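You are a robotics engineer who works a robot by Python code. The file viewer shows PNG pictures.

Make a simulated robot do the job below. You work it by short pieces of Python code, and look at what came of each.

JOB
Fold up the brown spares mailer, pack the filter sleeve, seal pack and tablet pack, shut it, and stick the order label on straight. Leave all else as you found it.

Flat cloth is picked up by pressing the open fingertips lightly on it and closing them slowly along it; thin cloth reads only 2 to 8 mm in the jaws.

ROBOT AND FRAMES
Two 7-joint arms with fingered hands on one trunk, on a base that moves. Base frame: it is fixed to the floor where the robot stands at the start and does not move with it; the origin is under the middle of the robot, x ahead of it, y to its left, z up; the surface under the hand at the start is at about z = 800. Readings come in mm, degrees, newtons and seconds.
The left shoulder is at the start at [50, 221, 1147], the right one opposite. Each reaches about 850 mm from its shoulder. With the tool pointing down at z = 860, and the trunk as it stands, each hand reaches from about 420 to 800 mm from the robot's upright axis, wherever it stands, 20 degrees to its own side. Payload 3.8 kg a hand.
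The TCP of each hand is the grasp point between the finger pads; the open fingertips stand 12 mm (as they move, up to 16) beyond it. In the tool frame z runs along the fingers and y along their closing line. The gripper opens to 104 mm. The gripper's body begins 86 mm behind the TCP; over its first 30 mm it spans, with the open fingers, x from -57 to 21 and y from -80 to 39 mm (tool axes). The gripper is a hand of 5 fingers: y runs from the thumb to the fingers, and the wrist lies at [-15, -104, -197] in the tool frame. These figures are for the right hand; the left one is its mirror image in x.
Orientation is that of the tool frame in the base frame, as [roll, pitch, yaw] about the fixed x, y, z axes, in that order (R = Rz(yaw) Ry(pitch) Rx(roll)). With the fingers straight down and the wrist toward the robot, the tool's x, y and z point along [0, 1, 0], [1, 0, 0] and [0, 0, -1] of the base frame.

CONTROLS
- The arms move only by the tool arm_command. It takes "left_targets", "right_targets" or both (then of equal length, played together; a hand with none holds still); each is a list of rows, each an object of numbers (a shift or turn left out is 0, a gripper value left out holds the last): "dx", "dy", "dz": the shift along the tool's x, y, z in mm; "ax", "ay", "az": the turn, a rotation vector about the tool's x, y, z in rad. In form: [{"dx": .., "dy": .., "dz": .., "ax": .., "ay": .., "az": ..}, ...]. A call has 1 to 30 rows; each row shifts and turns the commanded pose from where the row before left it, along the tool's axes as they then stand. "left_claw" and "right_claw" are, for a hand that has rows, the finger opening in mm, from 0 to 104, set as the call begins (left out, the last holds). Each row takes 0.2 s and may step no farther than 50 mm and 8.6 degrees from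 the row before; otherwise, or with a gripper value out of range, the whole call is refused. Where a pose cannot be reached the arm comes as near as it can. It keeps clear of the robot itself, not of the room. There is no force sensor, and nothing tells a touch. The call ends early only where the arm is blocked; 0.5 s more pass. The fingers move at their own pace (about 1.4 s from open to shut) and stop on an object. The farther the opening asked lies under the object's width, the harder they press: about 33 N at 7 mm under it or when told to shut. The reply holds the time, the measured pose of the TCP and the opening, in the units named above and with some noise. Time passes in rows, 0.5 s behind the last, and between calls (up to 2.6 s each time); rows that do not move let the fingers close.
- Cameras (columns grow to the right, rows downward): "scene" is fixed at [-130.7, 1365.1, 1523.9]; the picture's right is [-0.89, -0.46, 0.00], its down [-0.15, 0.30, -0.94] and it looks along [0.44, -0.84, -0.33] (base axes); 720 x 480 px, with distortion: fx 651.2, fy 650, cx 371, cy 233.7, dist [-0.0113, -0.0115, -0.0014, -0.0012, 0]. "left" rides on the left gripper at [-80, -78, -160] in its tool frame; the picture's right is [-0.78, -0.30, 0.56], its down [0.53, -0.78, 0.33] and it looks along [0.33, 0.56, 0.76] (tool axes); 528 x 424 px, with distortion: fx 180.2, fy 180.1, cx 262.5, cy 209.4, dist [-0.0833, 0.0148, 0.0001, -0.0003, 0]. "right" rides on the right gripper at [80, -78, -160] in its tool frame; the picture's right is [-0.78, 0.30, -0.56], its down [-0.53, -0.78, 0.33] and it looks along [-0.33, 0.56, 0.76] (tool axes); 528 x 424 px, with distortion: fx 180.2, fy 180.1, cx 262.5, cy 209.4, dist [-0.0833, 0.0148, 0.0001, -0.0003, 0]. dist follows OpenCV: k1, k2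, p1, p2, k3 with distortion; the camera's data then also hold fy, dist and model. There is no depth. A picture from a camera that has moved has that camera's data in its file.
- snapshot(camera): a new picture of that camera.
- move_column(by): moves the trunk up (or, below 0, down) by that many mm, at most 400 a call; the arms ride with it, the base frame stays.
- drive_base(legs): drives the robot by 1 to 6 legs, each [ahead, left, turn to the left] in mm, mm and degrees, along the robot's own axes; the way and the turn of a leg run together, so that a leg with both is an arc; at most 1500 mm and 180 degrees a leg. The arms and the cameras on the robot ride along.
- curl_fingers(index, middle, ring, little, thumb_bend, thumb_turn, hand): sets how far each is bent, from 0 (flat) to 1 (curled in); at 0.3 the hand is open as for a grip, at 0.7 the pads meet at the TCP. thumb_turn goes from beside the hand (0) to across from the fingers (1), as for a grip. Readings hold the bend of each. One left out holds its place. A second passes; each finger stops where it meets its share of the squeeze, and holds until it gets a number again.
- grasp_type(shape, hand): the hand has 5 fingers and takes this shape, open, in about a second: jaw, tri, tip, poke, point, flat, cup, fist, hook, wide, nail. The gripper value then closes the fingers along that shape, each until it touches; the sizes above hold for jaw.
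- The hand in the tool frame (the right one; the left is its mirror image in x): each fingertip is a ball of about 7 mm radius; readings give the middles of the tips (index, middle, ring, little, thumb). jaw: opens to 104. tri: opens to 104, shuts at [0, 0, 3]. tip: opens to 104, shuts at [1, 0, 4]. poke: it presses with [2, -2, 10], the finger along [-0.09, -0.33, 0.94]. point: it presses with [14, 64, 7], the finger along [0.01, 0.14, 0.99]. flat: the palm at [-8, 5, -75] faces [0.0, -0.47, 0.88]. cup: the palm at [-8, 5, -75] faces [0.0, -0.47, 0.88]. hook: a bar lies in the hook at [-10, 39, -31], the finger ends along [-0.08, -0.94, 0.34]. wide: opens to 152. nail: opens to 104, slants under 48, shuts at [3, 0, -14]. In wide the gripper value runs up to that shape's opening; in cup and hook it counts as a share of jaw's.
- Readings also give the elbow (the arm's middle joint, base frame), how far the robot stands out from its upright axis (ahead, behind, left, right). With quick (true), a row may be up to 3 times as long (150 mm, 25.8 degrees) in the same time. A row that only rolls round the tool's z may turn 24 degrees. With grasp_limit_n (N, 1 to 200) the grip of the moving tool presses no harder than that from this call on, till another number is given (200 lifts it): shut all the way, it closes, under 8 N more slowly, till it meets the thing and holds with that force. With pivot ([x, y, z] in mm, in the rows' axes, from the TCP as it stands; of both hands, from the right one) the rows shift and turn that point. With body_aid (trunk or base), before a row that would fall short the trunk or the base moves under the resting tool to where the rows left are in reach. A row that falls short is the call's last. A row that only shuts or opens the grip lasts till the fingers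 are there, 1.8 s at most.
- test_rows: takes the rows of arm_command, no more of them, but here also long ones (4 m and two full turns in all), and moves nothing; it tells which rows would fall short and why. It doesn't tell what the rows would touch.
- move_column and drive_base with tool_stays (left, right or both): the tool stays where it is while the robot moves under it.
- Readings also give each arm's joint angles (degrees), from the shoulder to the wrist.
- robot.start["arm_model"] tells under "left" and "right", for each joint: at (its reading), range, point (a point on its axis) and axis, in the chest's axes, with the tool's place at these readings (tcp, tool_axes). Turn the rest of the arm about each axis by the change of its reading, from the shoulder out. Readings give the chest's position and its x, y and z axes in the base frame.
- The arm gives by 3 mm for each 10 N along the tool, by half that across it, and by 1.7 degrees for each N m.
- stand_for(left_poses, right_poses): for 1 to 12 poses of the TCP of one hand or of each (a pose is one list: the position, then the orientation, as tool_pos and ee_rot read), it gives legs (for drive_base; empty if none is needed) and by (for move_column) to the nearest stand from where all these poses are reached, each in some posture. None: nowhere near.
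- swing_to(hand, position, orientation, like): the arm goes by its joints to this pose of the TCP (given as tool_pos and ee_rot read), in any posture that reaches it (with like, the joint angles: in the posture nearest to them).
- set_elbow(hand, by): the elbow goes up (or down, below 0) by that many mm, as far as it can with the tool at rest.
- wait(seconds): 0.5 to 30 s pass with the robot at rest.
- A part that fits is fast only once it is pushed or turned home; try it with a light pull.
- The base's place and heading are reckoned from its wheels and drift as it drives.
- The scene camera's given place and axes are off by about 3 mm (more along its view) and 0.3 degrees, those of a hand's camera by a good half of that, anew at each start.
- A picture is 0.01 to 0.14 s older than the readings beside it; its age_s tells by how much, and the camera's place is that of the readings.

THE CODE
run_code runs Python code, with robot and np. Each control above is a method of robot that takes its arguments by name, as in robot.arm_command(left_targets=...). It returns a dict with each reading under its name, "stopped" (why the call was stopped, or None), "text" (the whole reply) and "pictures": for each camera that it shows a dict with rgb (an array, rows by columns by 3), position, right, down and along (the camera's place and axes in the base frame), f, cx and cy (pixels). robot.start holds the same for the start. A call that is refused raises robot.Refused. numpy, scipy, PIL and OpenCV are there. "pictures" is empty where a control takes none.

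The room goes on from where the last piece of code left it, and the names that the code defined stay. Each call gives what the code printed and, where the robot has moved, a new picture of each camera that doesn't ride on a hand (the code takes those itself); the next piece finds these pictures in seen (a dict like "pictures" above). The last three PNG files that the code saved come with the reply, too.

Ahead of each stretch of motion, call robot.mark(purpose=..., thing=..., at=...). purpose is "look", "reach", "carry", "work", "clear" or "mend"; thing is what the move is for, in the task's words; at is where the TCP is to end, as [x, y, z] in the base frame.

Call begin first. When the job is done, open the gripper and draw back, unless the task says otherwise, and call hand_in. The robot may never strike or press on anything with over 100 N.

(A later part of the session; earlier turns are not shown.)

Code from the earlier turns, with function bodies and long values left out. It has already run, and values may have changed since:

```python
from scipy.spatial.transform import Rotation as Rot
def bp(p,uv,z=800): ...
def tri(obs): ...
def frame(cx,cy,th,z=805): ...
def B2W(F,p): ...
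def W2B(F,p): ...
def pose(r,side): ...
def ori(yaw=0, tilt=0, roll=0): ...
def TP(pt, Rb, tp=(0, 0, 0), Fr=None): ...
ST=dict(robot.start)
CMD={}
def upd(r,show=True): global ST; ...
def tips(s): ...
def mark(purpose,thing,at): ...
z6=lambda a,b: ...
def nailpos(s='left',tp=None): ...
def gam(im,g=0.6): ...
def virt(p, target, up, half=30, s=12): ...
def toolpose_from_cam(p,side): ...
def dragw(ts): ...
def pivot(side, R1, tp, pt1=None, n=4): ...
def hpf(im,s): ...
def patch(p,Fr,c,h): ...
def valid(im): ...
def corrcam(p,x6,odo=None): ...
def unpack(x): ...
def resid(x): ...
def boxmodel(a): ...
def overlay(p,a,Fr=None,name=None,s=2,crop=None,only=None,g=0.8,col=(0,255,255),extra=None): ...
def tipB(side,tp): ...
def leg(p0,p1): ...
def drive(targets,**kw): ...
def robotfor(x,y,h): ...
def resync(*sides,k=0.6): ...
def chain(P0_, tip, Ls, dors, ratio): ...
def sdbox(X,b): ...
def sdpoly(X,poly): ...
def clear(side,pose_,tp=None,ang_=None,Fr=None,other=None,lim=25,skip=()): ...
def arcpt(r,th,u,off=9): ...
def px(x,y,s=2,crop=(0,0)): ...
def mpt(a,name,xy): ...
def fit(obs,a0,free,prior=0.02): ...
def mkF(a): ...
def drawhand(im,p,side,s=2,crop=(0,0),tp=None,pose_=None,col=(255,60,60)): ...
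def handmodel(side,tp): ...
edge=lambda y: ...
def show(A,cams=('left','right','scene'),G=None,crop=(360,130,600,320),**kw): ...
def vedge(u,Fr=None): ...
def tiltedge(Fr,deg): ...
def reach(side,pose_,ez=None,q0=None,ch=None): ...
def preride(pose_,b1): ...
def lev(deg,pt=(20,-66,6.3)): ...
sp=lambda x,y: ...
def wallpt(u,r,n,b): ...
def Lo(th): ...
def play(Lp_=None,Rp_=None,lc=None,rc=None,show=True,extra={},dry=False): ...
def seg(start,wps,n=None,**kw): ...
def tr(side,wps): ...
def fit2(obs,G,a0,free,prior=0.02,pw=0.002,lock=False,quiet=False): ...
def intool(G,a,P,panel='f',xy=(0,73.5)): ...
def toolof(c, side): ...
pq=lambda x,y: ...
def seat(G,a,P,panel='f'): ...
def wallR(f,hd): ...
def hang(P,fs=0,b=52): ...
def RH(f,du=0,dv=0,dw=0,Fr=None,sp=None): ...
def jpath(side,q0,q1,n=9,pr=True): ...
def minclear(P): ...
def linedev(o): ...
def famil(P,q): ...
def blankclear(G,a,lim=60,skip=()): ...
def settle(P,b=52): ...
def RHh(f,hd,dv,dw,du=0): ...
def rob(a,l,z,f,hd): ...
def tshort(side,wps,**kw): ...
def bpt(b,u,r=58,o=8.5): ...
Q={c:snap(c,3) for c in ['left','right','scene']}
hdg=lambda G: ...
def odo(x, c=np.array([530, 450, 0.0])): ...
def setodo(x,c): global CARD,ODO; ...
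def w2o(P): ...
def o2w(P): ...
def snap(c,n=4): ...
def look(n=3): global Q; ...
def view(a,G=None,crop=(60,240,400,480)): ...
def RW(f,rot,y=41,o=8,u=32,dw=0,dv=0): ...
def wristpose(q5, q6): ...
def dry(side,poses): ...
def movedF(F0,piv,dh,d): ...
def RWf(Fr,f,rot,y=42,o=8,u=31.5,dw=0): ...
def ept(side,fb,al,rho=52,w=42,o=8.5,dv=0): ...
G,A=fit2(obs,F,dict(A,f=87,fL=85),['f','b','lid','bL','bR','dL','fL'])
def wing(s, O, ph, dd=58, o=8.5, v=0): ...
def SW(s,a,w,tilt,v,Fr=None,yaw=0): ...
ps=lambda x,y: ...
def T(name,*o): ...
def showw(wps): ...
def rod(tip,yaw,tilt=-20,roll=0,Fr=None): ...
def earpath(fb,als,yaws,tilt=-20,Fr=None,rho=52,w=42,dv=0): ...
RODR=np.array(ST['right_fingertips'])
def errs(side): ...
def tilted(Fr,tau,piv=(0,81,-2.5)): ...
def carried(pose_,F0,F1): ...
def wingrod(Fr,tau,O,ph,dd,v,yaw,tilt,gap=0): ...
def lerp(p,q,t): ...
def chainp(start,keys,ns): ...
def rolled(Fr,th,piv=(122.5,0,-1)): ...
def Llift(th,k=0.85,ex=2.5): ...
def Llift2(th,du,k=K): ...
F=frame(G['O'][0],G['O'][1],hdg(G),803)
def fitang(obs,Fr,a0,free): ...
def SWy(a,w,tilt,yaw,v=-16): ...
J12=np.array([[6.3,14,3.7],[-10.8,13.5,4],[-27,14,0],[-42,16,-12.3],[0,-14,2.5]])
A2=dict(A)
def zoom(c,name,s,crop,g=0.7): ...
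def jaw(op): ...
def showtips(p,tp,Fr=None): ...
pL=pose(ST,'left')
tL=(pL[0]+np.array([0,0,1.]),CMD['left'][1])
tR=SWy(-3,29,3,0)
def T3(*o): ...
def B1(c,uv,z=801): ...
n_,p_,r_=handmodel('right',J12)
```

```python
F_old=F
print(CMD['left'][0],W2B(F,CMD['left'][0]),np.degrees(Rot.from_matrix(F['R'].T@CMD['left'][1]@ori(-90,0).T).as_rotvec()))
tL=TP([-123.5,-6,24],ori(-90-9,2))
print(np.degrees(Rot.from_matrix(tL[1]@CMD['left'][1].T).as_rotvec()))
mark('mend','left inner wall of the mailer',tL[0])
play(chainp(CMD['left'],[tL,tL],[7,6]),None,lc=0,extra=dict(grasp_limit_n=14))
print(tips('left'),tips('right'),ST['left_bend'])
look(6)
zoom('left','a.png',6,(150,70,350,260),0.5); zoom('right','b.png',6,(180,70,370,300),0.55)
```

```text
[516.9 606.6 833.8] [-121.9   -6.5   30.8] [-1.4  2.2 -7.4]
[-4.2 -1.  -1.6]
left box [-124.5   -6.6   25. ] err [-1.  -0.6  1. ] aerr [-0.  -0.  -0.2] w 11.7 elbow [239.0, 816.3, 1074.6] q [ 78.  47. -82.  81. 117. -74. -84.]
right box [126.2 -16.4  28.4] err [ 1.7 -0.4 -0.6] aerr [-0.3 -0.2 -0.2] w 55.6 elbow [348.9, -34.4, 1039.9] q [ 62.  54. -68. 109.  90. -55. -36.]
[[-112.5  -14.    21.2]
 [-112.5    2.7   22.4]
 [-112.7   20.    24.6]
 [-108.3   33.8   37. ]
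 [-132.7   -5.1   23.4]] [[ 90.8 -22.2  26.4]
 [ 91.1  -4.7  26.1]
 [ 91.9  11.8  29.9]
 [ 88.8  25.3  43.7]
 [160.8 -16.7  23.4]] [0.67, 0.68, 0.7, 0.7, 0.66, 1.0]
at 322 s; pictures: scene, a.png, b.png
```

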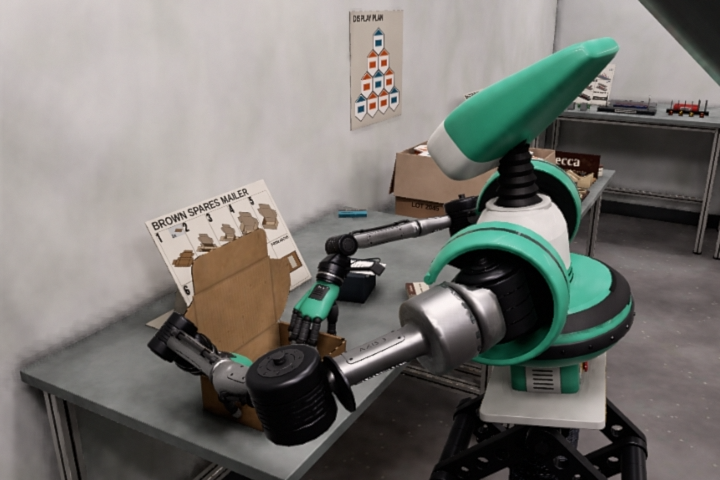

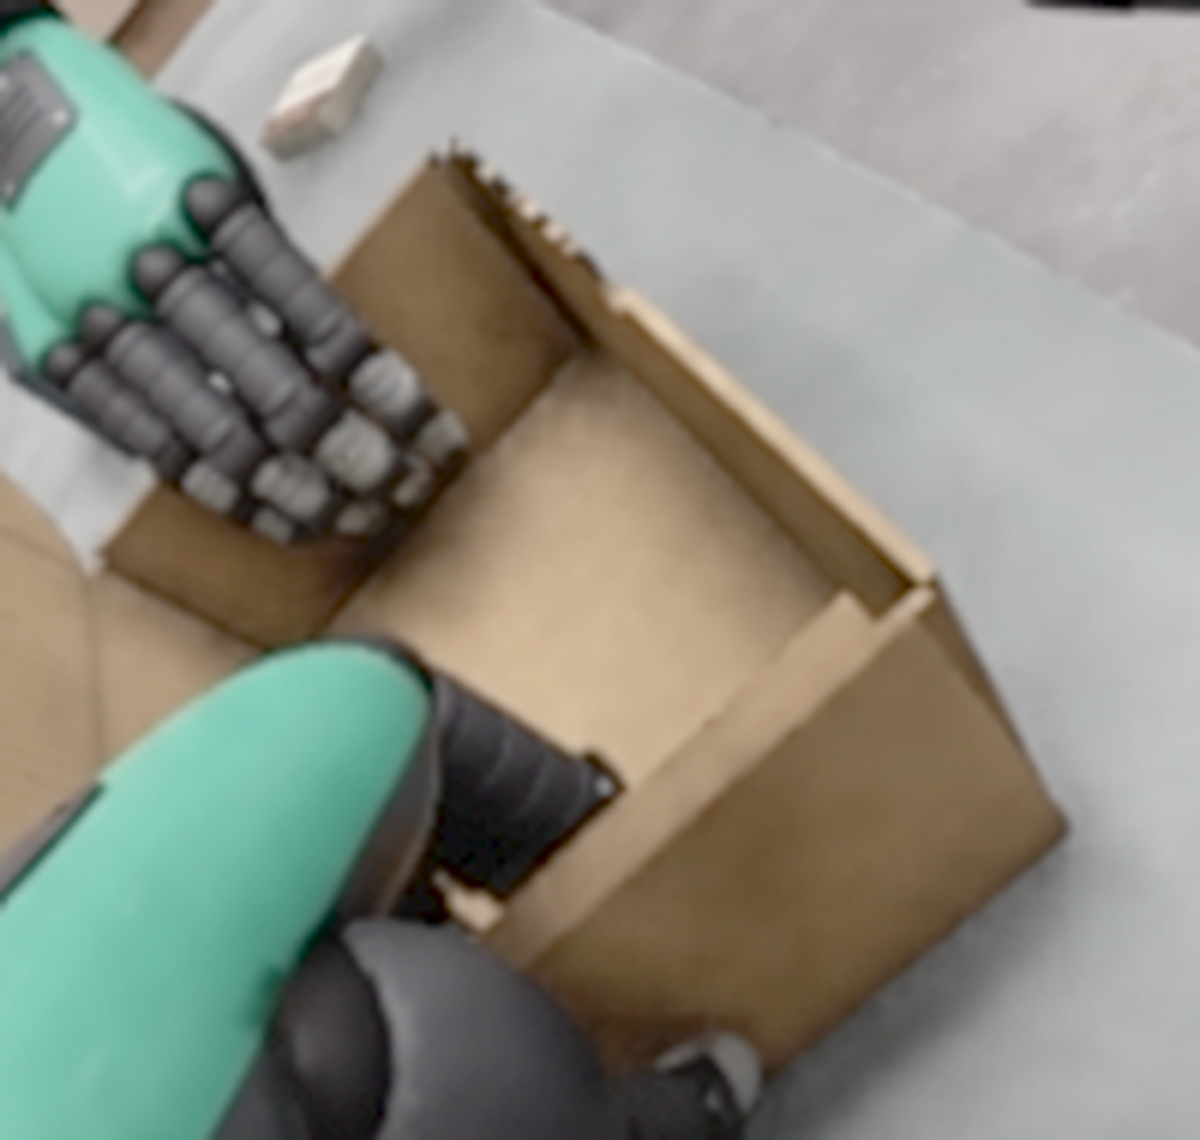

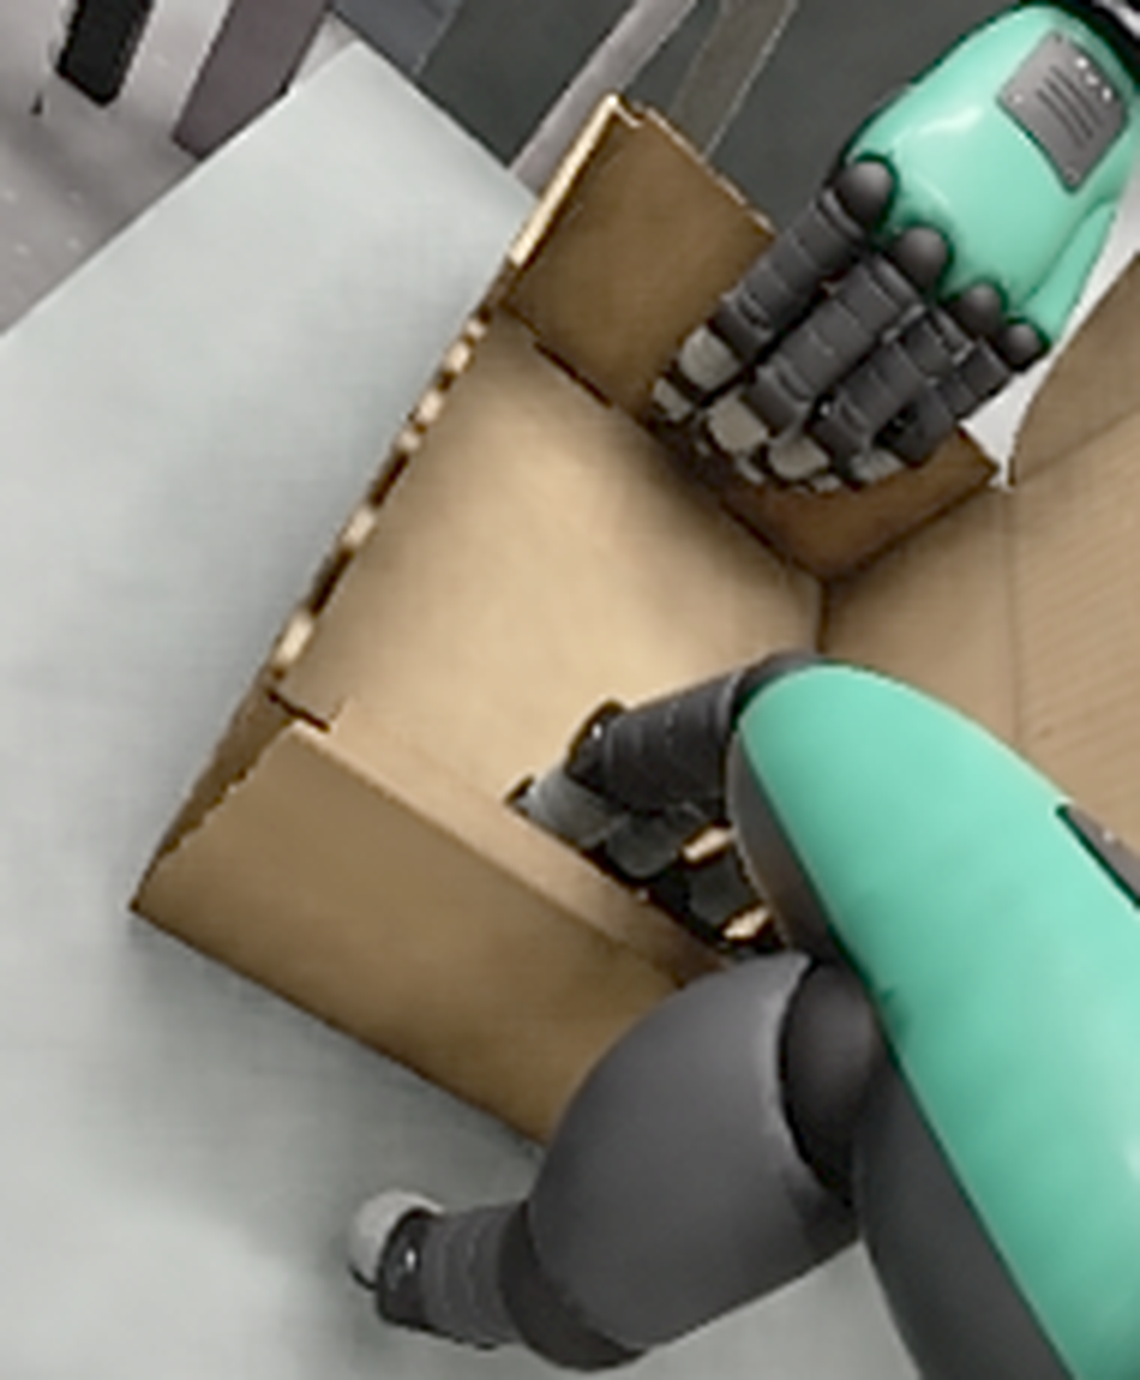

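```python
def zp(x,y,s,c): return (c[0]+x/s-0.5,c[1]+y/s-0.5)
cl=(150,70);cr=(180,70)
print('FL bottom',B1('left',zp(1070,828,6,cl)))
print('FR bottom',B1('right',zp(132,905,6,cr)))
print('R inner bottom',B1('left',zp(575,352,6,cl),804),B1('left',zp(335,620,6,cl),804),B1('left',zp(470,460,6,cl),804))
print('front top L',T3(('left',zp(935,578,6,cl)),('right',zp(613,97,6,cr))))
print('front top R',T3(('left',zp(452,148,6,cl)),('right',zp(270,688,6,cr))))
print('Rwall top front inner',T3(('left',zp(435,160,6,cl)),('right',zp(345,705,6,cr))))
print('Lwall top front inner',T3(('left',zp(848,592,6,cl)),('right',zp(643,118,6,cr))))
zoom('left','a.png',11,(160,85,265,190),0.45); zoom('right','b.png',12,(215,165,315,250),0.55)
```

```text
FL bottom [[-122.5, -79.4, -2.0]]
FR bottom [[122.6, -75.2, -2.0]]
R inner bottom [[117.0, -68.8, 1.0]] [[111.2, 51.7, 1.0]] [[118.2, -19.7, 1.0]]
front top L ([-119.8, -84.5, 70.5], [1.8, 0.9])
front top R ([119.5, -82.1, 69.8], [0.4, 0.9])
Rwall top front inner ([116.8, -74.5, 72.3], [1.6, 3.3])
Lwall top front inner ([-114.2, -75.1, 73.8], [1.8, 0.8])
at 322 s; pictures: a.png, b.png
```

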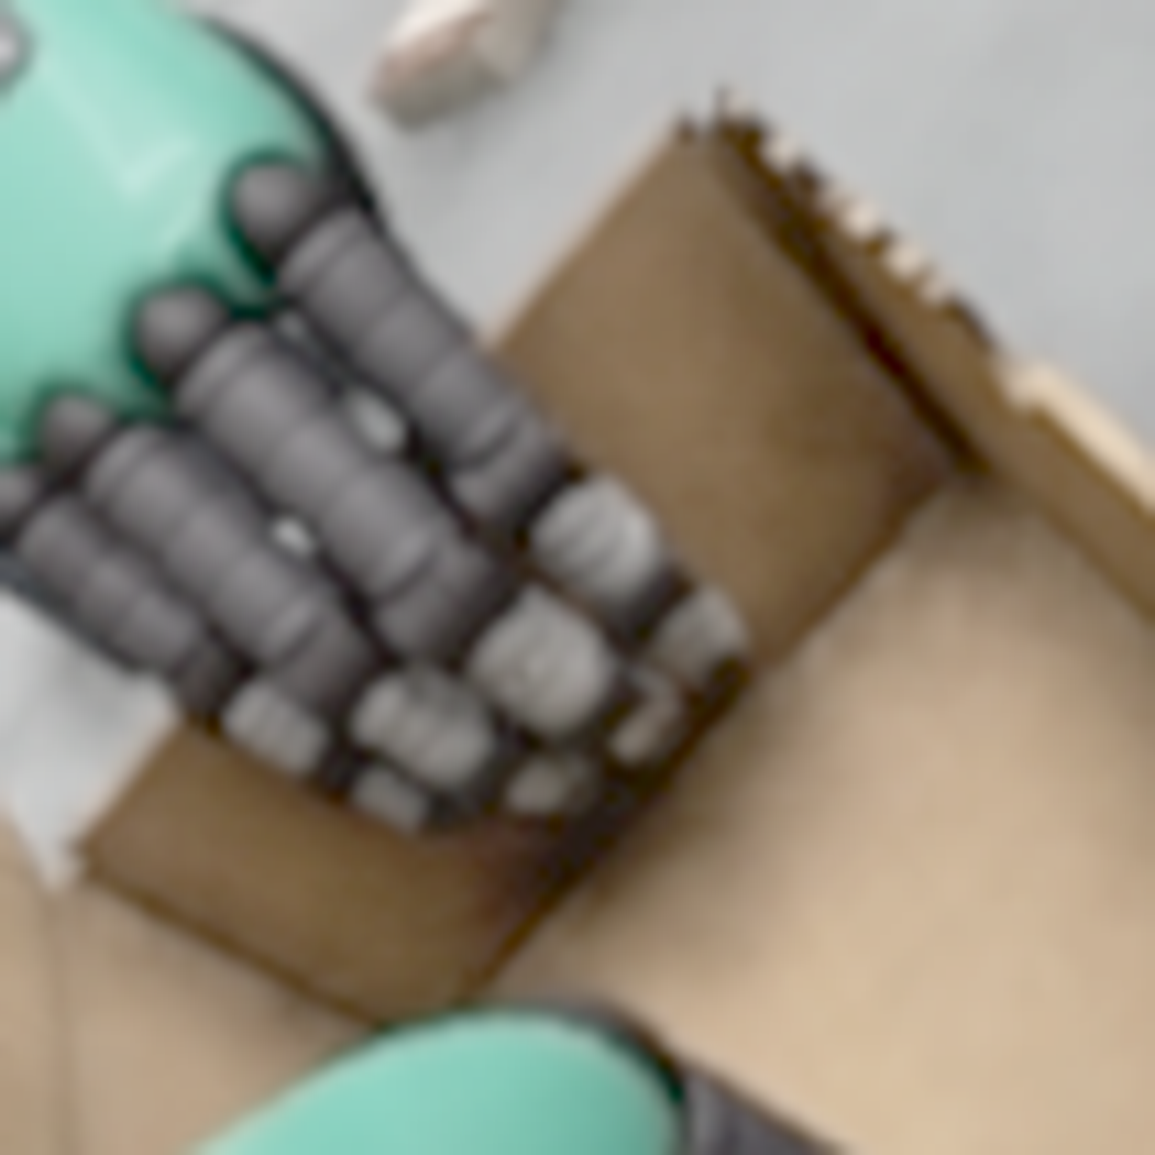

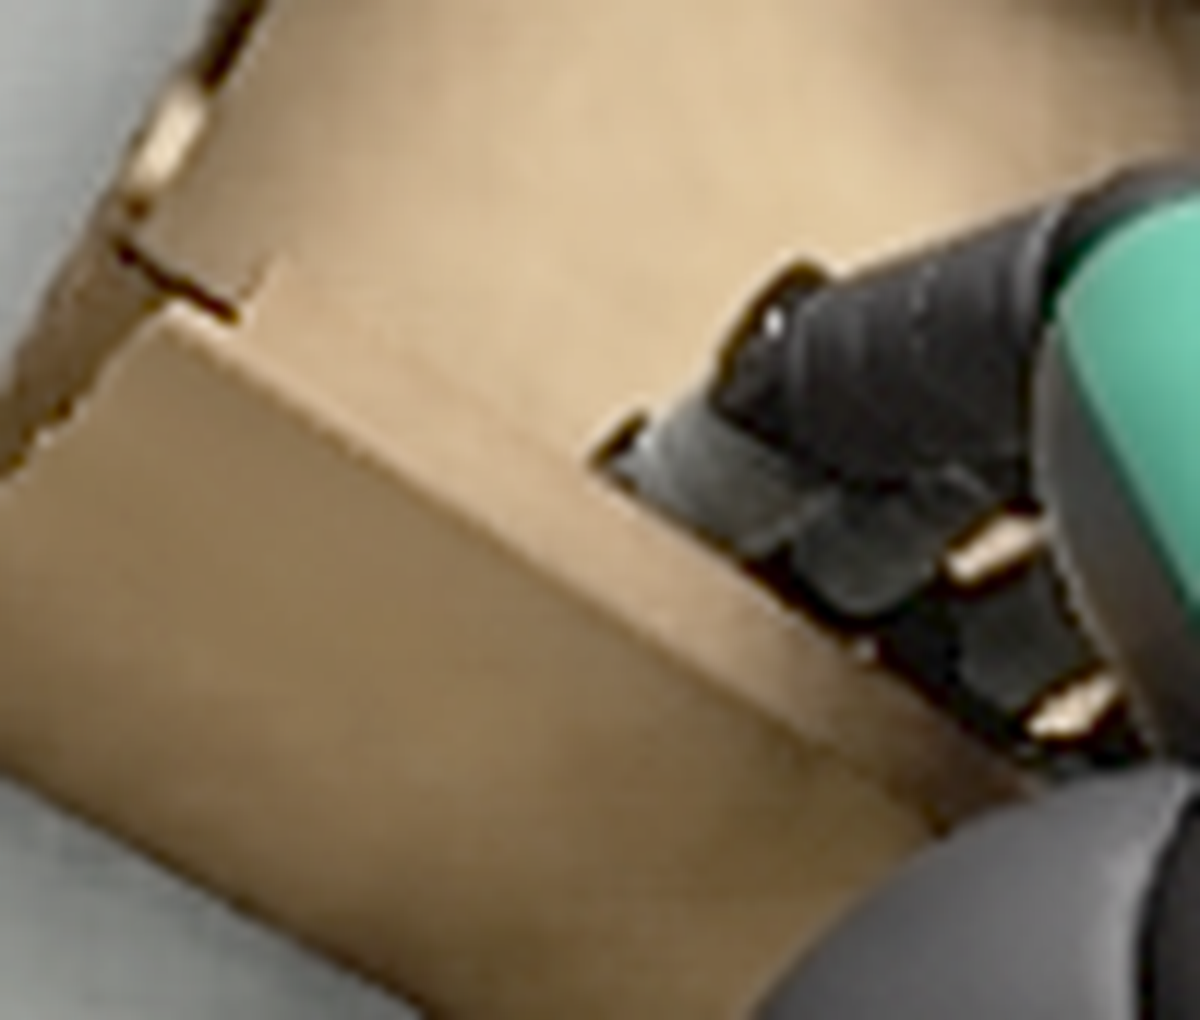

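```python
O=B2W(F_old,[0,3.5,0]); F=frame(O[0],O[1],hdg(F_old)+0.8,803); print(F['O'],hdg(F))
A.update(sR=90,rR=180,f=84,fR=90,bR=90)
view(A)
J55=np.array(ST['right_fingertips'])
def fpose(pt,yaw,tilt,roll=0,tp=None,i=0,Fr=None): 
    tp=J55 if tp is None else tp
    return TP(pt,ori(yaw,tilt,roll),tp[i],Fr=Fr)
oth=(pose(ST,'left'),None)
for nm,p in [('Rup',fpose([93,-22,88],90,12)),('Rtop',fpose([117,-20,83],90,20))]+[('Ltop%d,%d'%(y,t),fpose([-118,-56,83],y,t)) for y in (0,15,25) for t in (25,35)]:
    print(nm,clear('right',p,J55,A,other=oth,lim=22))
    X=W2B(F,p[0]+J55@p[1].T); print('   ',np.round(X).tolist(), reach('right',p))
```

```text
[528.9 484.9 803. ] 1.7699833833132599
Rup rR:middle 18,index 18,ring 19 | iR:middle 18,index 18,ring 19
    [[93.0, -22.0, 88.0], [93.0, -4.0, 88.0], [95.0, 12.0, 92.0], [94.0, 25.0, 106.0], [162.0, -16.0, 74.0]] q [ 57  57 -57 111 101 -56 -43] e 0/0 el [ 337.  -48. 1040.]
Rtop fR:index 8,middle 13 | bR:ring 14,middle 18 | sR:middle 2,index 3,ring 5 | rR:middle 1,index 2,ring 5 | iR:middle 2,index 2,ring 6
    [[117.0, -20.0, 83.0], [117.0, -3.0, 83.0], [119.0, 14.0, 86.0], [120.0, 27.0, 100.0], [183.0, -14.0, 60.0]] q [ 50  62 -53 110 114 -50 -58] e 0/0 el [ 311.  -69. 1040.]
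Ltop0,25 fL:index 3,middle 14 | sL:index 2,middle 15 | rL:index 2,middle 9 | iL:index 2,middle 9 | otherhand:middle 10,index 14,ring 19
    [[-118.0, -56.0, 83.0], [-100.0, -56.0, 83.0], [-84.0, -58.0, 86.0], [-71.0, -61.0, 100.0], [-112.0, -120.0, 54.0]] q [  77   -9 -100   97   11 -112  107] e 0/0 el [ 395.  276. 1040.]
Ltop0,35 f:thumb 22 | fL:index 3,middle 14 | sL:index 2,middle 15 | rL:index 2,middle 9 | iL:index 2,middle 9 | otherhand:middle 13,index 16,ring 22
    [[-118.0, -56.0, 83.0], [-100.0, -56.0, 83.0], [-84.0, -59.0, 86.0], [-71.0, -64.0, 99.0], [-112.0, -114.0, 43.0]] q [  78  -12 -107   95    4 -115  111] e 0/0 el [ 389.  287. 1040.]
Ltop15,25 fL:index 3,middle 14 | sL:index 2,middle 14 | rL:index 2,middle 8 | iL:index 2,middle 8 | otherhand:middle 6,ring 11,index 14
    [[-118.0, -56.0, 83.0], [-101.0, -52.0, 83.0], [-85.0, -49.0, 86.0], [-71.0, -48.0, 100.0], [-96.0, -116.0, 54.0]] q [  78    1 -100  109    7 -100   99] e 0/0 el [ 415.  224. 1040.]
Ltop15,35 f:thumb 18 | fL:index 3,middle 14 | sL:index 2,middle 14 | rL:index 2,middle 8 | iL:index 2,middle 8 | otherhand:middle 8,ring 14,index 16
    [[-118.0, -56.0, 83.0], [-101.0, -52.0, 83.0], [-84.0, -50.0, 86.0], [-70.0, -51.0, 99.0], [-98.0, -110.0, 43.0]] q [  79   -1 -108  108   -3 -103  105] e 0/0 el [ 412.  233. 1040.]
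Ltop25,25 f:thumb 18 | fL:index 3,middle 13 | sL:index 2,middle 13 | rL:index 2,middle 7 | iL:index 2,middle 7 | otherhand:middle 3,ring 5,index 14
    [[-118.0, -56.0, 83.0], [-102.0, -49.0, 83.0], [-86.0, -44.0, 86.0], [-73.0, -40.0, 100.0], [-86.0, -111.0, 54.0]] q [  78    9 -100  114    5  -90   94] e 0/0 el [ 422.  187. 1040.]
Ltop25,35 f:thumb 14 | fL:index 3,middle 13 | sL:index 2,middle 13 | rL:index 2,middle 7 | iL:index 2,middle 7 | otherhand:middle 6,ring 9,index 16
    [[-118.0, -56.0, 83.0], [-102.0, -49.0, 83.0], [-86.0, -44.0, 86.0], [-72.0, -43.0, 99.0], [-88.0, -106.0, 43.0]] q [  79    8 -108  114   -7  -92  101] e 0/0 el [ 421.  193. 1040.]
at 322 s; pictures: a.png, b.png, c.png
```

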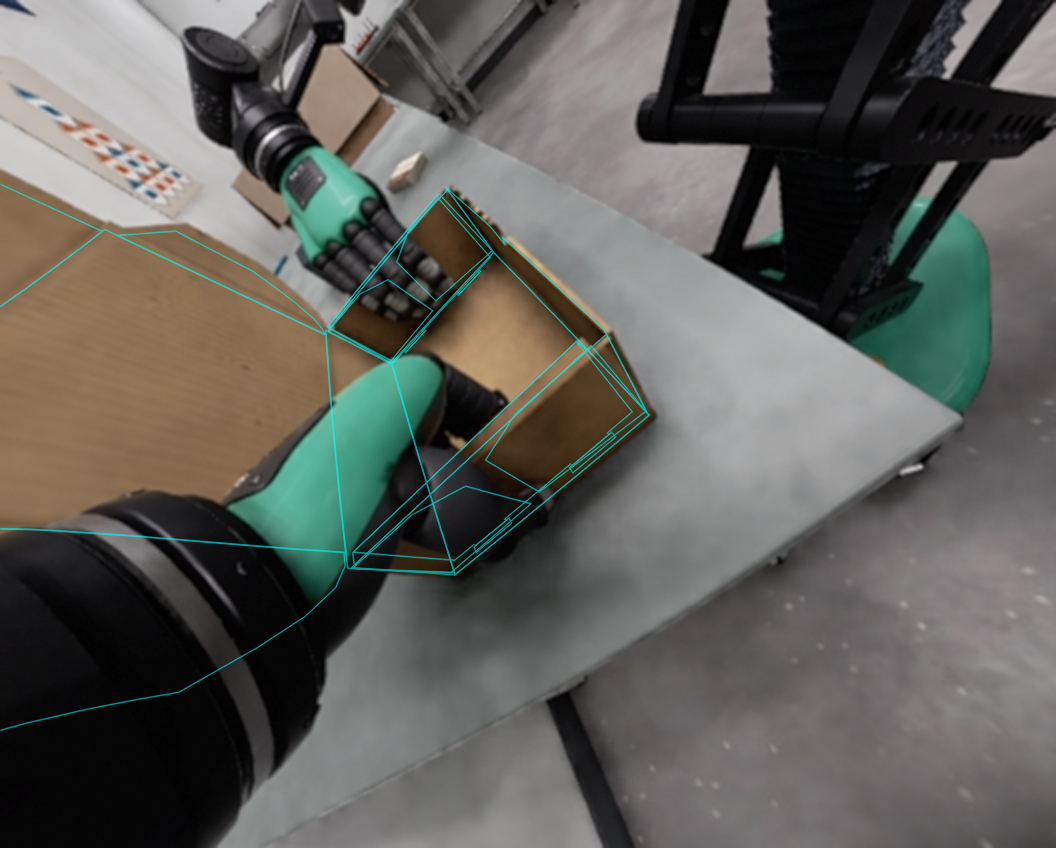

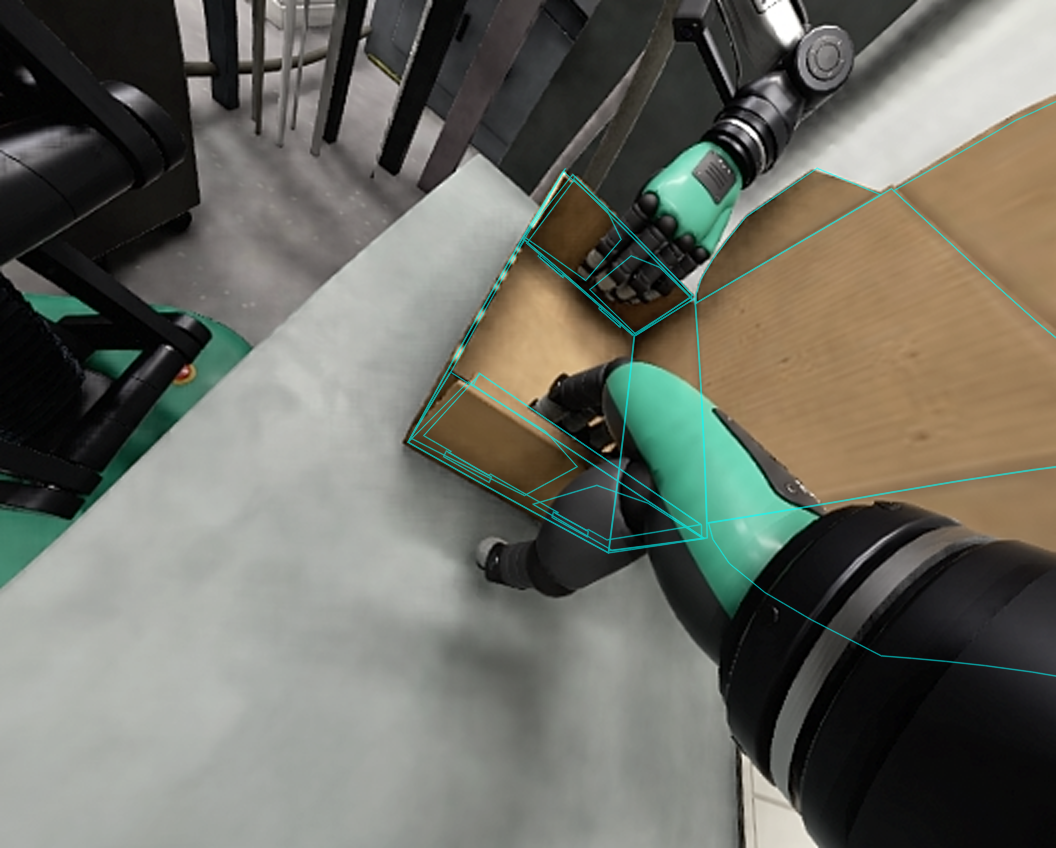

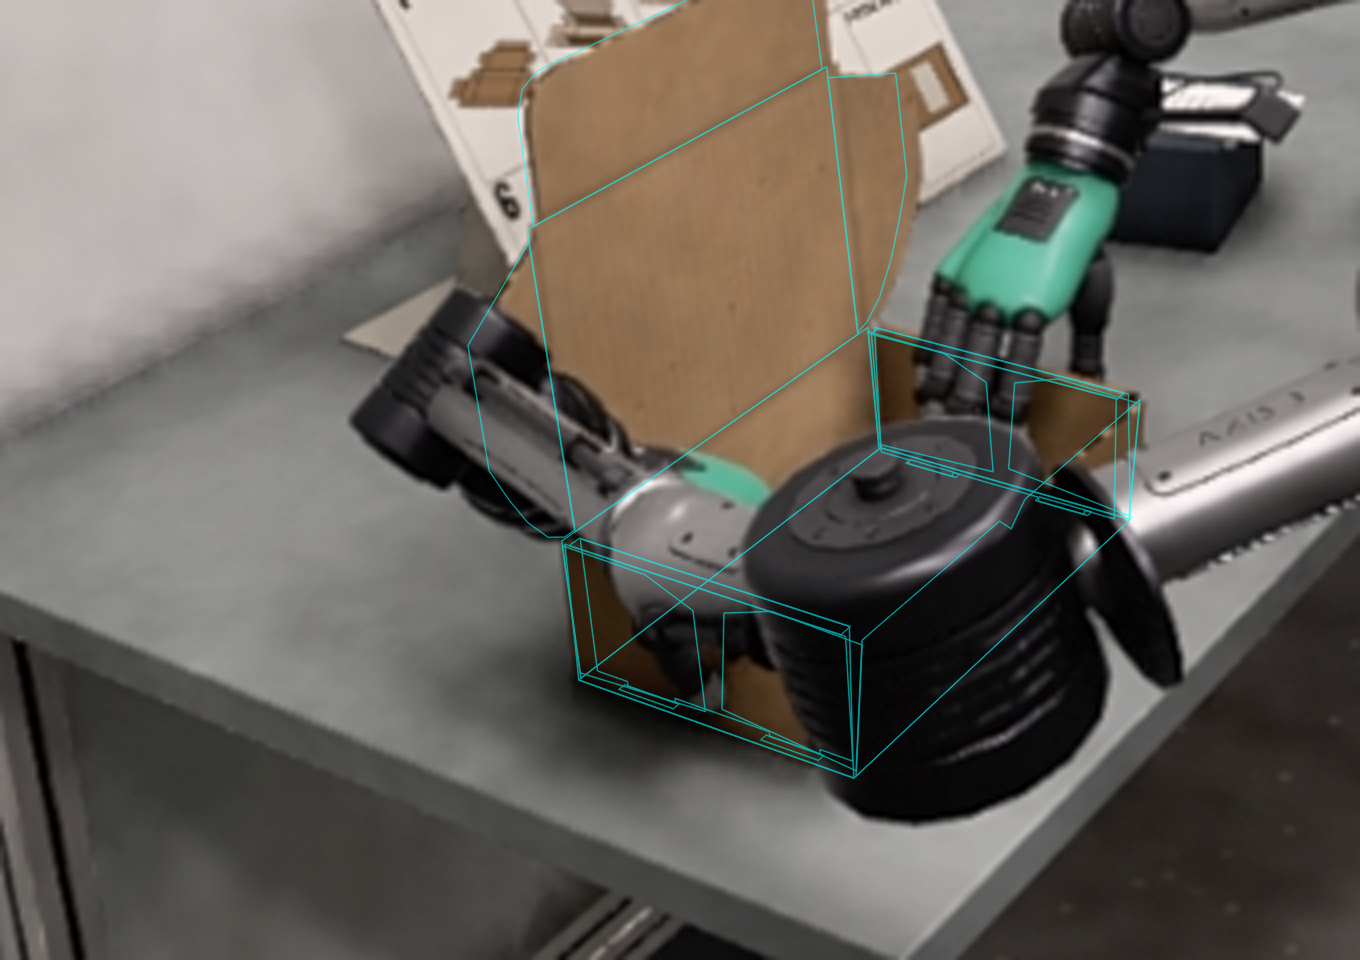

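```python
print([ (j['range']) for j in robot.start['arm_model']['right']['joints']] if 'joints' in robot.start['arm_model']['right'] else robot.start['arm_model']['right'].keys())
O=B2W(F,[-2,0,0]); F=frame(O[0],O[1],hdg(F),803)
JP=np.array([J55[0],[-8.6,-3.3,-47.6],[-24.9,-6.8,-55.2],[-37.2,-8.8,-60.9],[0,-59,2.4]])
n_,p_,r_=handmodel('right',JP); print(np.round(p_[n_=='middle'][::3]).tolist())
for y in (30,45,60):
  for t in (25,35):
    p=fpose([-118,-57,83],y,t,tp=JP)
    print(y,t,clear('right',p,JP,A,other=oth,lim=25,skip=('fL','sL','iL')),np.round(W2B(F,p[0]+JP[4]@p[1].T)),reach('right',p))
```

```text
dict_keys(['at', 'range', 'point', 'axis', 'slides', 'tcp', 'tool_axes'])
[[-8.0, 27.0, -77.0], [-8.0, 27.0, -53.0], [-8.0, 28.0, -29.0], [-9.0, 11.0, -31.0], [-9.0, -0.0, -39.0]]
30 25 f:middle 19,index 23,ring 23 | rL:index 2 | otherhand:index 16,middle 24 [ -70. -128.   44.] q [  78   12 -100  116    4  -84   91] e 0/0 el [ 424.  170. 1040.]
30 35 f:middle 11,ring 14,little 20 | rL:index 2 | otherhand:index 18 [ -74. -122.   30.] q [  79   11 -108  116   -9  -86   99] e 0/0 el [ 423.  174. 1040.]
45 25 f:middle 20,thumb 21,index 23 | rL:index 2 | otherhand:index 16,middle 18,ring 22 [ -53. -114.   44.] q [ 77  23 -97 119   5 -64  79] e 0/0 el [ 422.  117. 1040.]
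45 35 f:middle 12,ring 15,thumb 18 | rL:index 2 | otherhand:index 18,middle 22 [ -59. -108.   30.] q [  78   23 -105  119  -13  -63   92] e 0/0 el [ 421.  114. 1040.]
60 25 f:thumb 1,index 23 | rL:index 2 | otherhand:middle 12,ring 13,index 17 [-41. -95.  44.] q [ 75  30 -93 118  14 -44  62] e 0/0 el [ 414.   80. 1039.]
60 35 base:thumb 24 | f:thumb 1,middle 18,index 23 | rL:index 2 | otherhand:middle 15,ring 17,index 18 [-48. -91.  30.] q [  76   32 -100  118  -11  -39   83] e 0/0 el [ 411.   70. 1039.]
at 322 s; pictures: none, as the robot has not moved
```

```python
k=[fpose([95,-24,60],90,8),fpose([98,-22,90],90,16),fpose([118,-20,90],90,21),fpose([118,-20,77.5],90,21)]
pl=seg(CMD['right'],k[:3],n=5)+chainp(k[2],[k[3],k[3]],[2,1])
for p in pl[:6]: print(clear('right',p,J55,A,lim=8))
dry('right',pl)
mark('work','top of the right side wall (press tabs home)',k[-1][0])
play(None,pl); print(tips('right'),ST['right_fingertips'])
look(6)
zoom('left','a.png',6,(130,50,350,260),0.5); zoom('right','b.png',5,(140,120,380,340),0.55)
```

```text
sR:middle 3,index 3,ring 6 | rR:middle 2,index 2,ring 6 | iR:middle 3,index 3,ring 7
left box [-122.2   -8.4   25. ] err [-0.6 -0.6  1. ] aerr [ 0.   0.1 -0.2] w 10.5 elbow [239.0, 815.6, 1072.3] q [ 78.  47. -82.  81. 117. -74. -84.]
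right box [154.8 -16.6  72.4] err [ 2.6 -2.5  4. ] aerr [-0.1  0.4 -0.3] w 56.0 elbow [307.3, -73.0, 1042.5] q [ 50.  64. -55. 110. 117. -48. -61.]
[[120.6 -22.3  81.7]
 [120.5  -5.6  82.4]
 [122.9  11.7  84.9]
 [124.4  25.1  99. ]
 [186.  -16.9  56.6]] [[5.9, 35.2, 3.8], [-10.8, 35.6, 3.2], [-28.1, 34.4, 0.0], [-41.5, 38.2, -13.7], [0.2, -34.8, 3.3]]
at 324 s; pictures: scene, a.png, b.png
```

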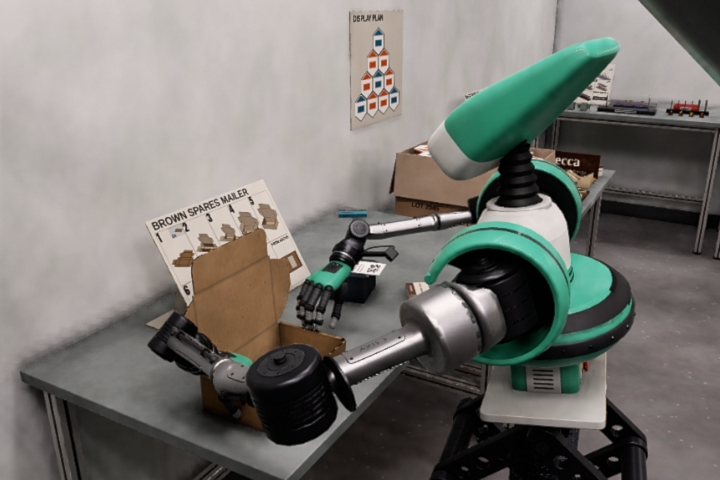

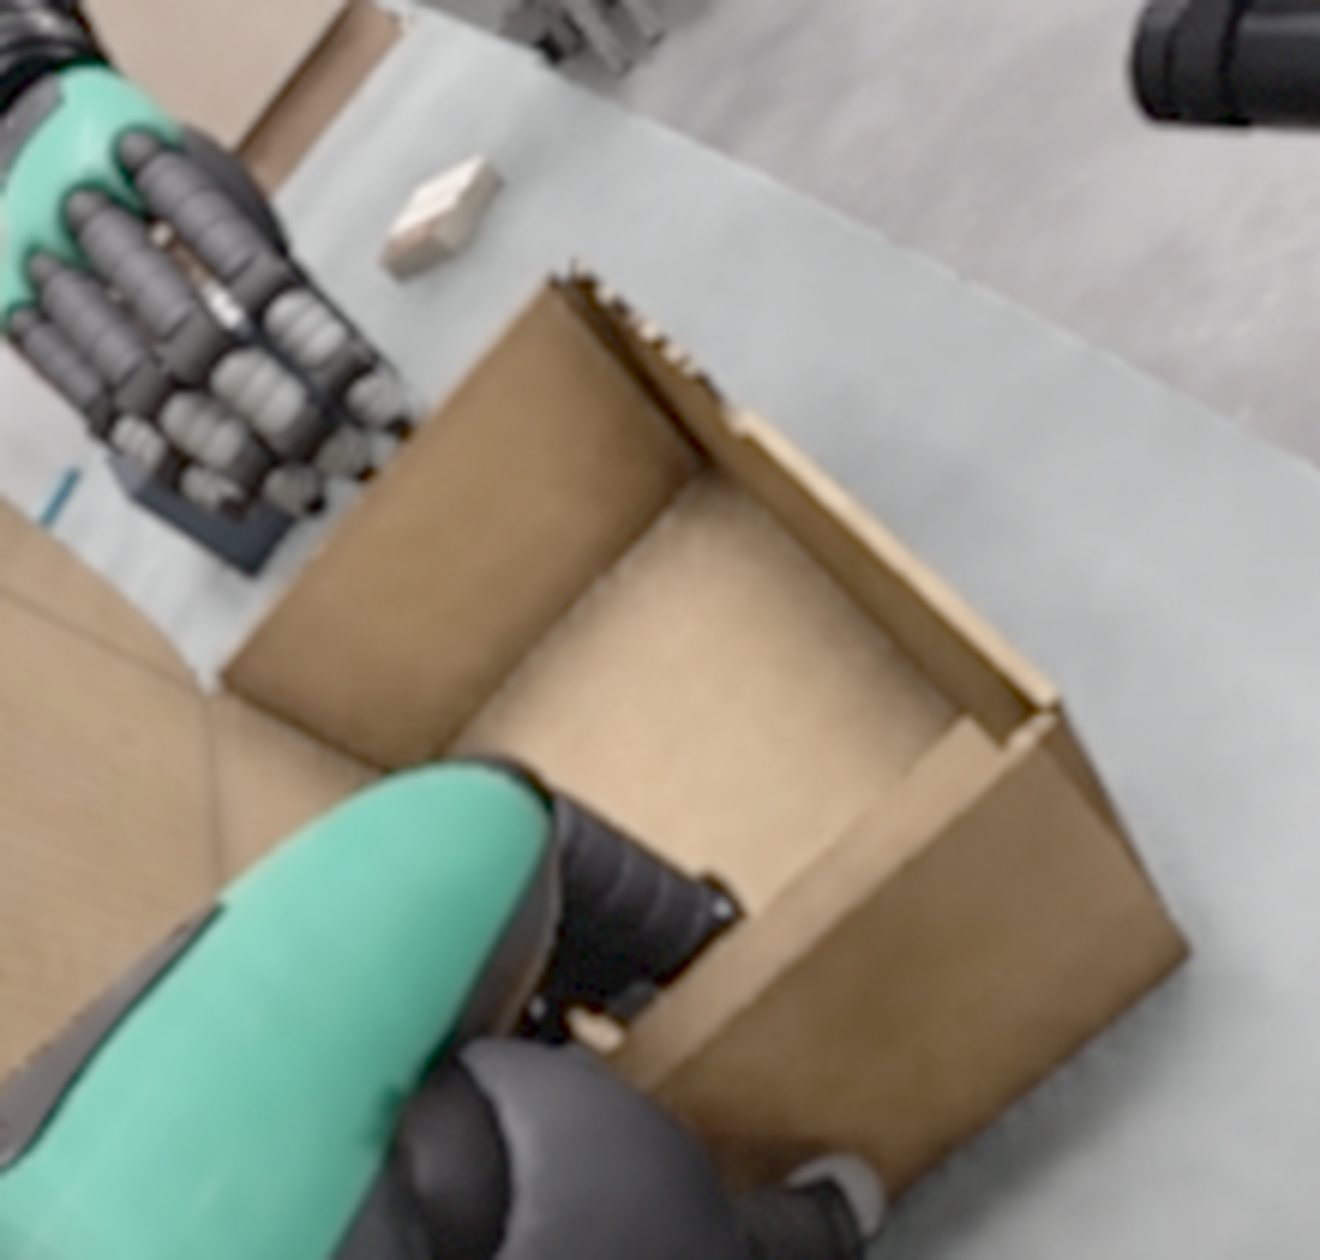

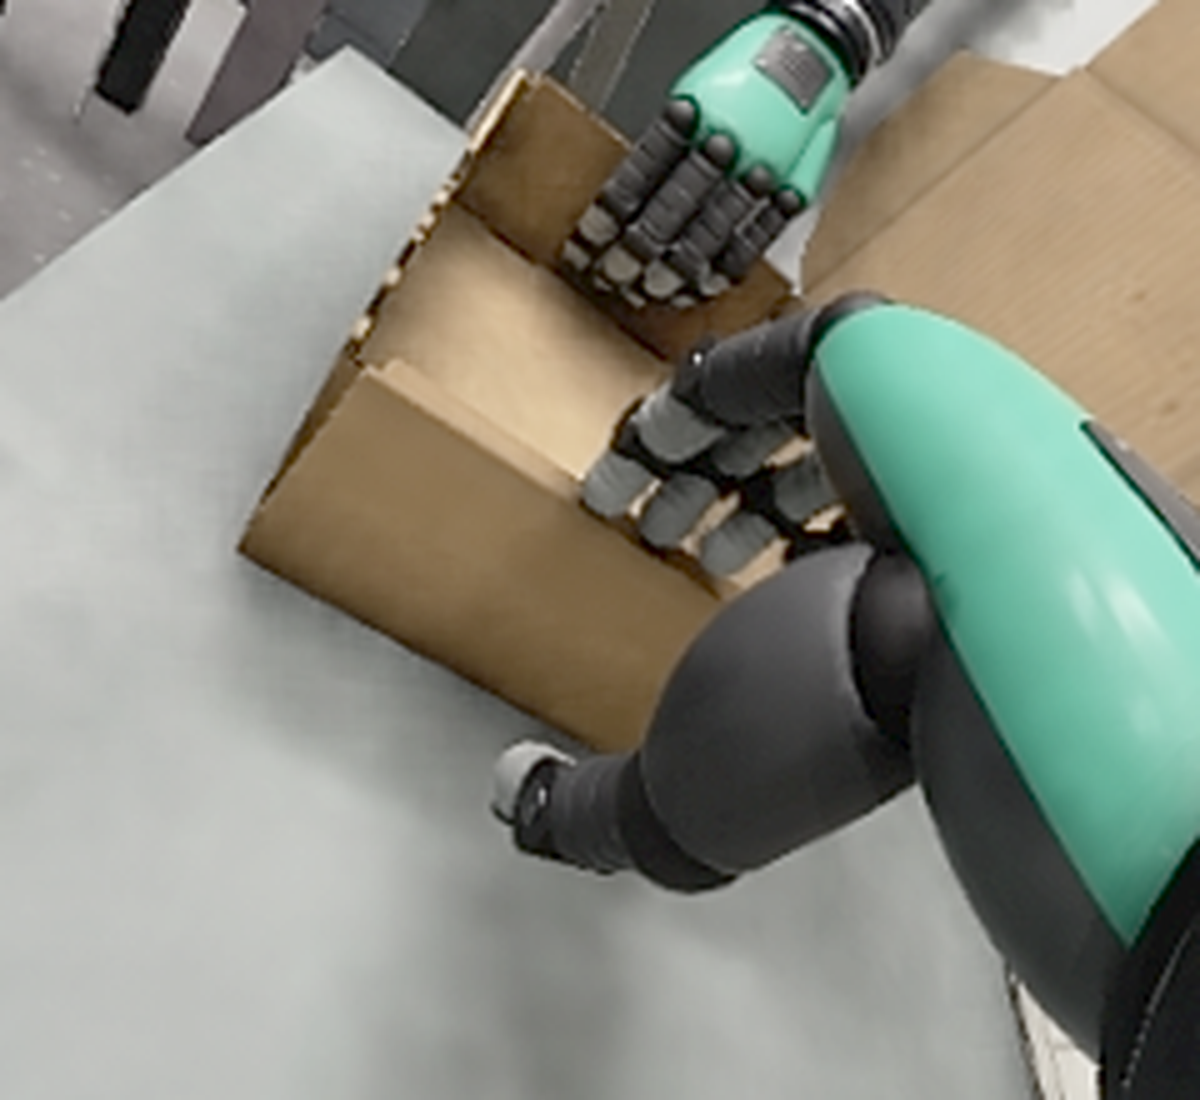

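```python
k0=fpose([112,-35,112],78,22)
kk=[fpose([60,-55,118],55,25,tp=JP),fpose([-70,-60,112],45,27,tp=JP),fpose([-121,-57,95],45,27,tp=JP)]
pl0=seg(CMD['right'],[fpose([118,-22,92],88,21),k0],n=3)
pl1=seg(k0,kk,n=9)
oth=(pose(ST,'left'),None)
for p in pl0: print(clear('right',p,J55,A,other=oth,lim=20))
for p in pl1: print(clear('right',p,JP,A,other=oth,lim=20))
dry('right',pl0+pl1)
```

```text
fR:index 16 | sR:middle 11,index 12,ring 15 | rR:middle 11,index 11,ring 15 | iR:middle 12,index 12,ring 16





f:thumb 7 | fR:thumb 9 | sR:thumb 15 | rR:thumb 17 | iR:thumb 18
f:thumb 11
f:thumb 16

otherhand:index 15
f:thumb 20 | fL:index 15 | sL:index 14 | rL:index 14 | iL:index 14 | otherhand:index 16
at 324 s; pictures: scene
```

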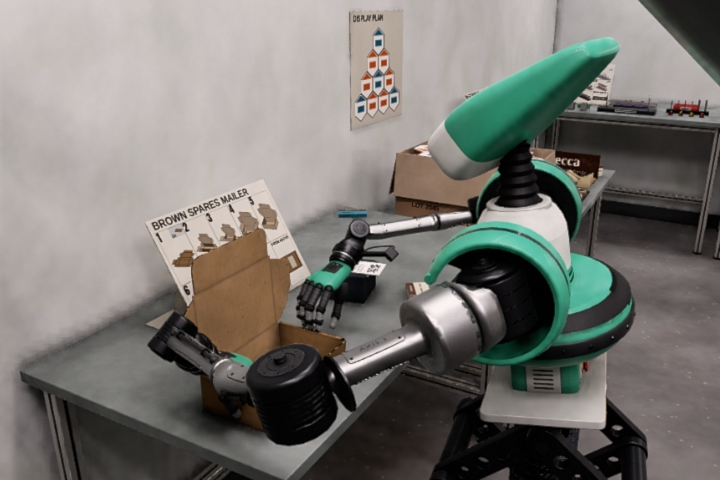

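```python
k0=fpose([114,-42,114],76,22)
kk=[fpose([70,-76,122],53,25,tp=JP),fpose([-70,-72,114],45,27,tp=JP),fpose([-121,-57,95],45,27,tp=JP)]
pl0=seg(CMD['right'],[fpose([118,-22,92],88,21),k0],n=3)
pl1=seg(k0,kk,n=9)
for p in pl1: print(clear('right',p,JP,A,other=oth,lim=20))
t=dry('right',pl0+pl1); print(t)
if 'every row is in reach' in str(t):
    mark('reach','top of the left side wall',kk[-1][0])
    play(None,pl0,show=False)
    r=robot.curl_fingers(hand='right',middle=1,ring=1,little=1,thumb_bend=0.3); upd(r,False); print(ST['right_fingertips'],ST['right_bend'])
    play(None,pl1); print(tips('right'),ST['right_bend'])
    look(6)
    zoom('left','a.png',4,(130,20,430,300),0.6); zoom('right','b.png',4,(120,100,420,380),0.6)
```

```text
otherhand:index 19
f:thumb 20 | fL:index 15 | sL:index 14 | rL:index 14 | iL:index 14 | otherhand:index 16
right hand would fall short: row 6, 7 (row 6: joint 4 at its end (1 is at the shoulder); short by 3.0 mm and 1.0 degrees; another posture of
at 324 s; pictures: scene
```

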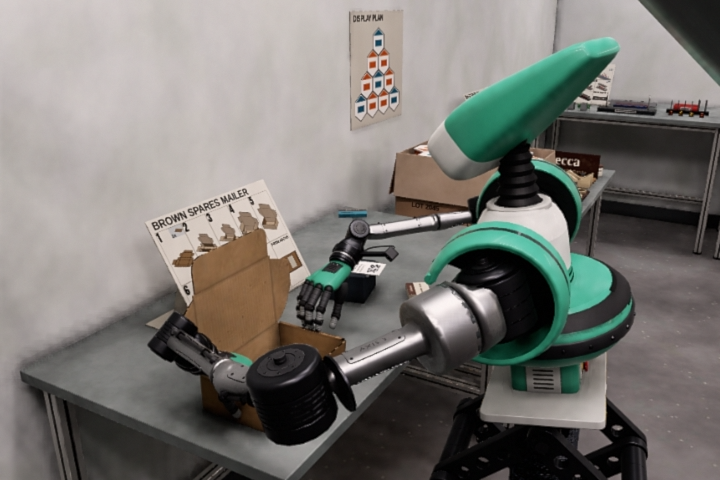

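```python
k0=fpose([112,-24,120],85,15)
kk=[fpose([40,-30,134],68,14,tp=JP),fpose([-70,-62,128],48,22,tp=JP),fpose([-112,-59,112],45,26,tp=JP),fpose([-121,-57,95],45,27,tp=JP)]
pl0=seg(CMD['right'],[fpose([118,-22,92],88,21),k0],n=3)
pl1=seg(k0,kk,n=9)
for p in pl1: print(clear('right',p,JP,A,other=oth,lim=20))
t=dry('right',pl0+pl1); print(t)
cl_ok=True
if 'every row is in reach' in str(t):
    mark('reach','top of the left side wall',kk[-1][0])
    play(None,pl0,show=False)
    r=robot.curl_fingers(hand='right',middle=1,ring=1,little=1,thumb_bend=0.3); upd(r,False); print(ST['right_fingertips'],ST['right_bend'])
```

```text
otherhand:index 17
f:thumb 20 | fL:index 15 | sL:index 14 | rL:index 14 | iL:index 14 | otherhand:index 16
every row is in reach
[[5.9, 35.2, 3.8], [-8.9, -13.4, -21.1], [-25.4, -13.3, -21.8], [-35.5, -9.7, -25.9], [-4.1, -58.6, 0.9]] [0.49, 0.82, 0.81, 0.79, 0.34, 1.0]
at 327 s; pictures: scene
```

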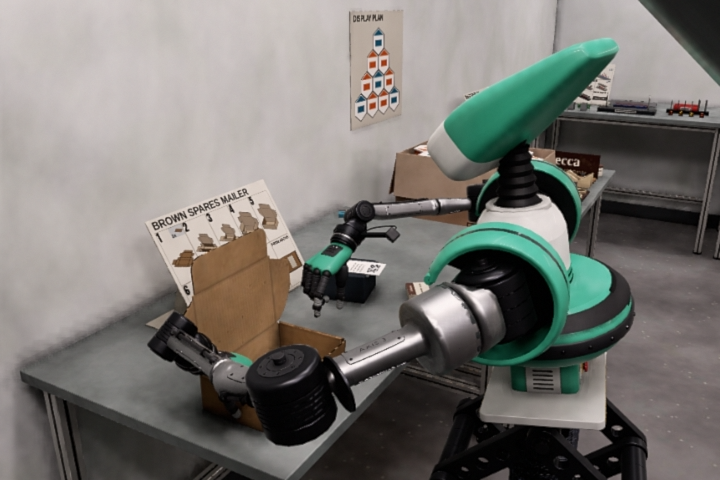

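```python
play(None,pl1); print(tips('right'),ST['right_bend'])
look(6)
zoom('left','a.png',4,(130,20,430,300),0.6); zoom('right','b.png',5,(140,130,380,350),0.6); zoom('scene','c.png',6,(150,300,350,450),0.6)
```

```text
left box [-122.5   -8.3   25.3] err [-0.9 -0.5  1.3] aerr [ 0.   0.1 -0.2] w 9.1 elbow [234.8, 816.9, 1075.4] q [ 79.  47. -82.  81. 117. -74. -83.]
right box [-91.5 -76.3  81.2] err [ 2.  -0.1 -1.2] aerr [-0.3  0.  -0.2] w 79.2 elbow [363.3, 113.9, 949.5] q [ 53.  22. -77. 121.  -1. -65.  58.]
[[-119.   -56.9   93.7]
 [ -61.7  -92.8  129.1]
 [ -47.5  -85.   132.5]
 [ -38.1  -80.5  132.9]
 [ -52.  -110.3   54. ]] [0.49, 1.0, 1.0, 0.98, 0.34, 1.0]
at 329 s; pictures: scene, a.png, b.png, c.png
```

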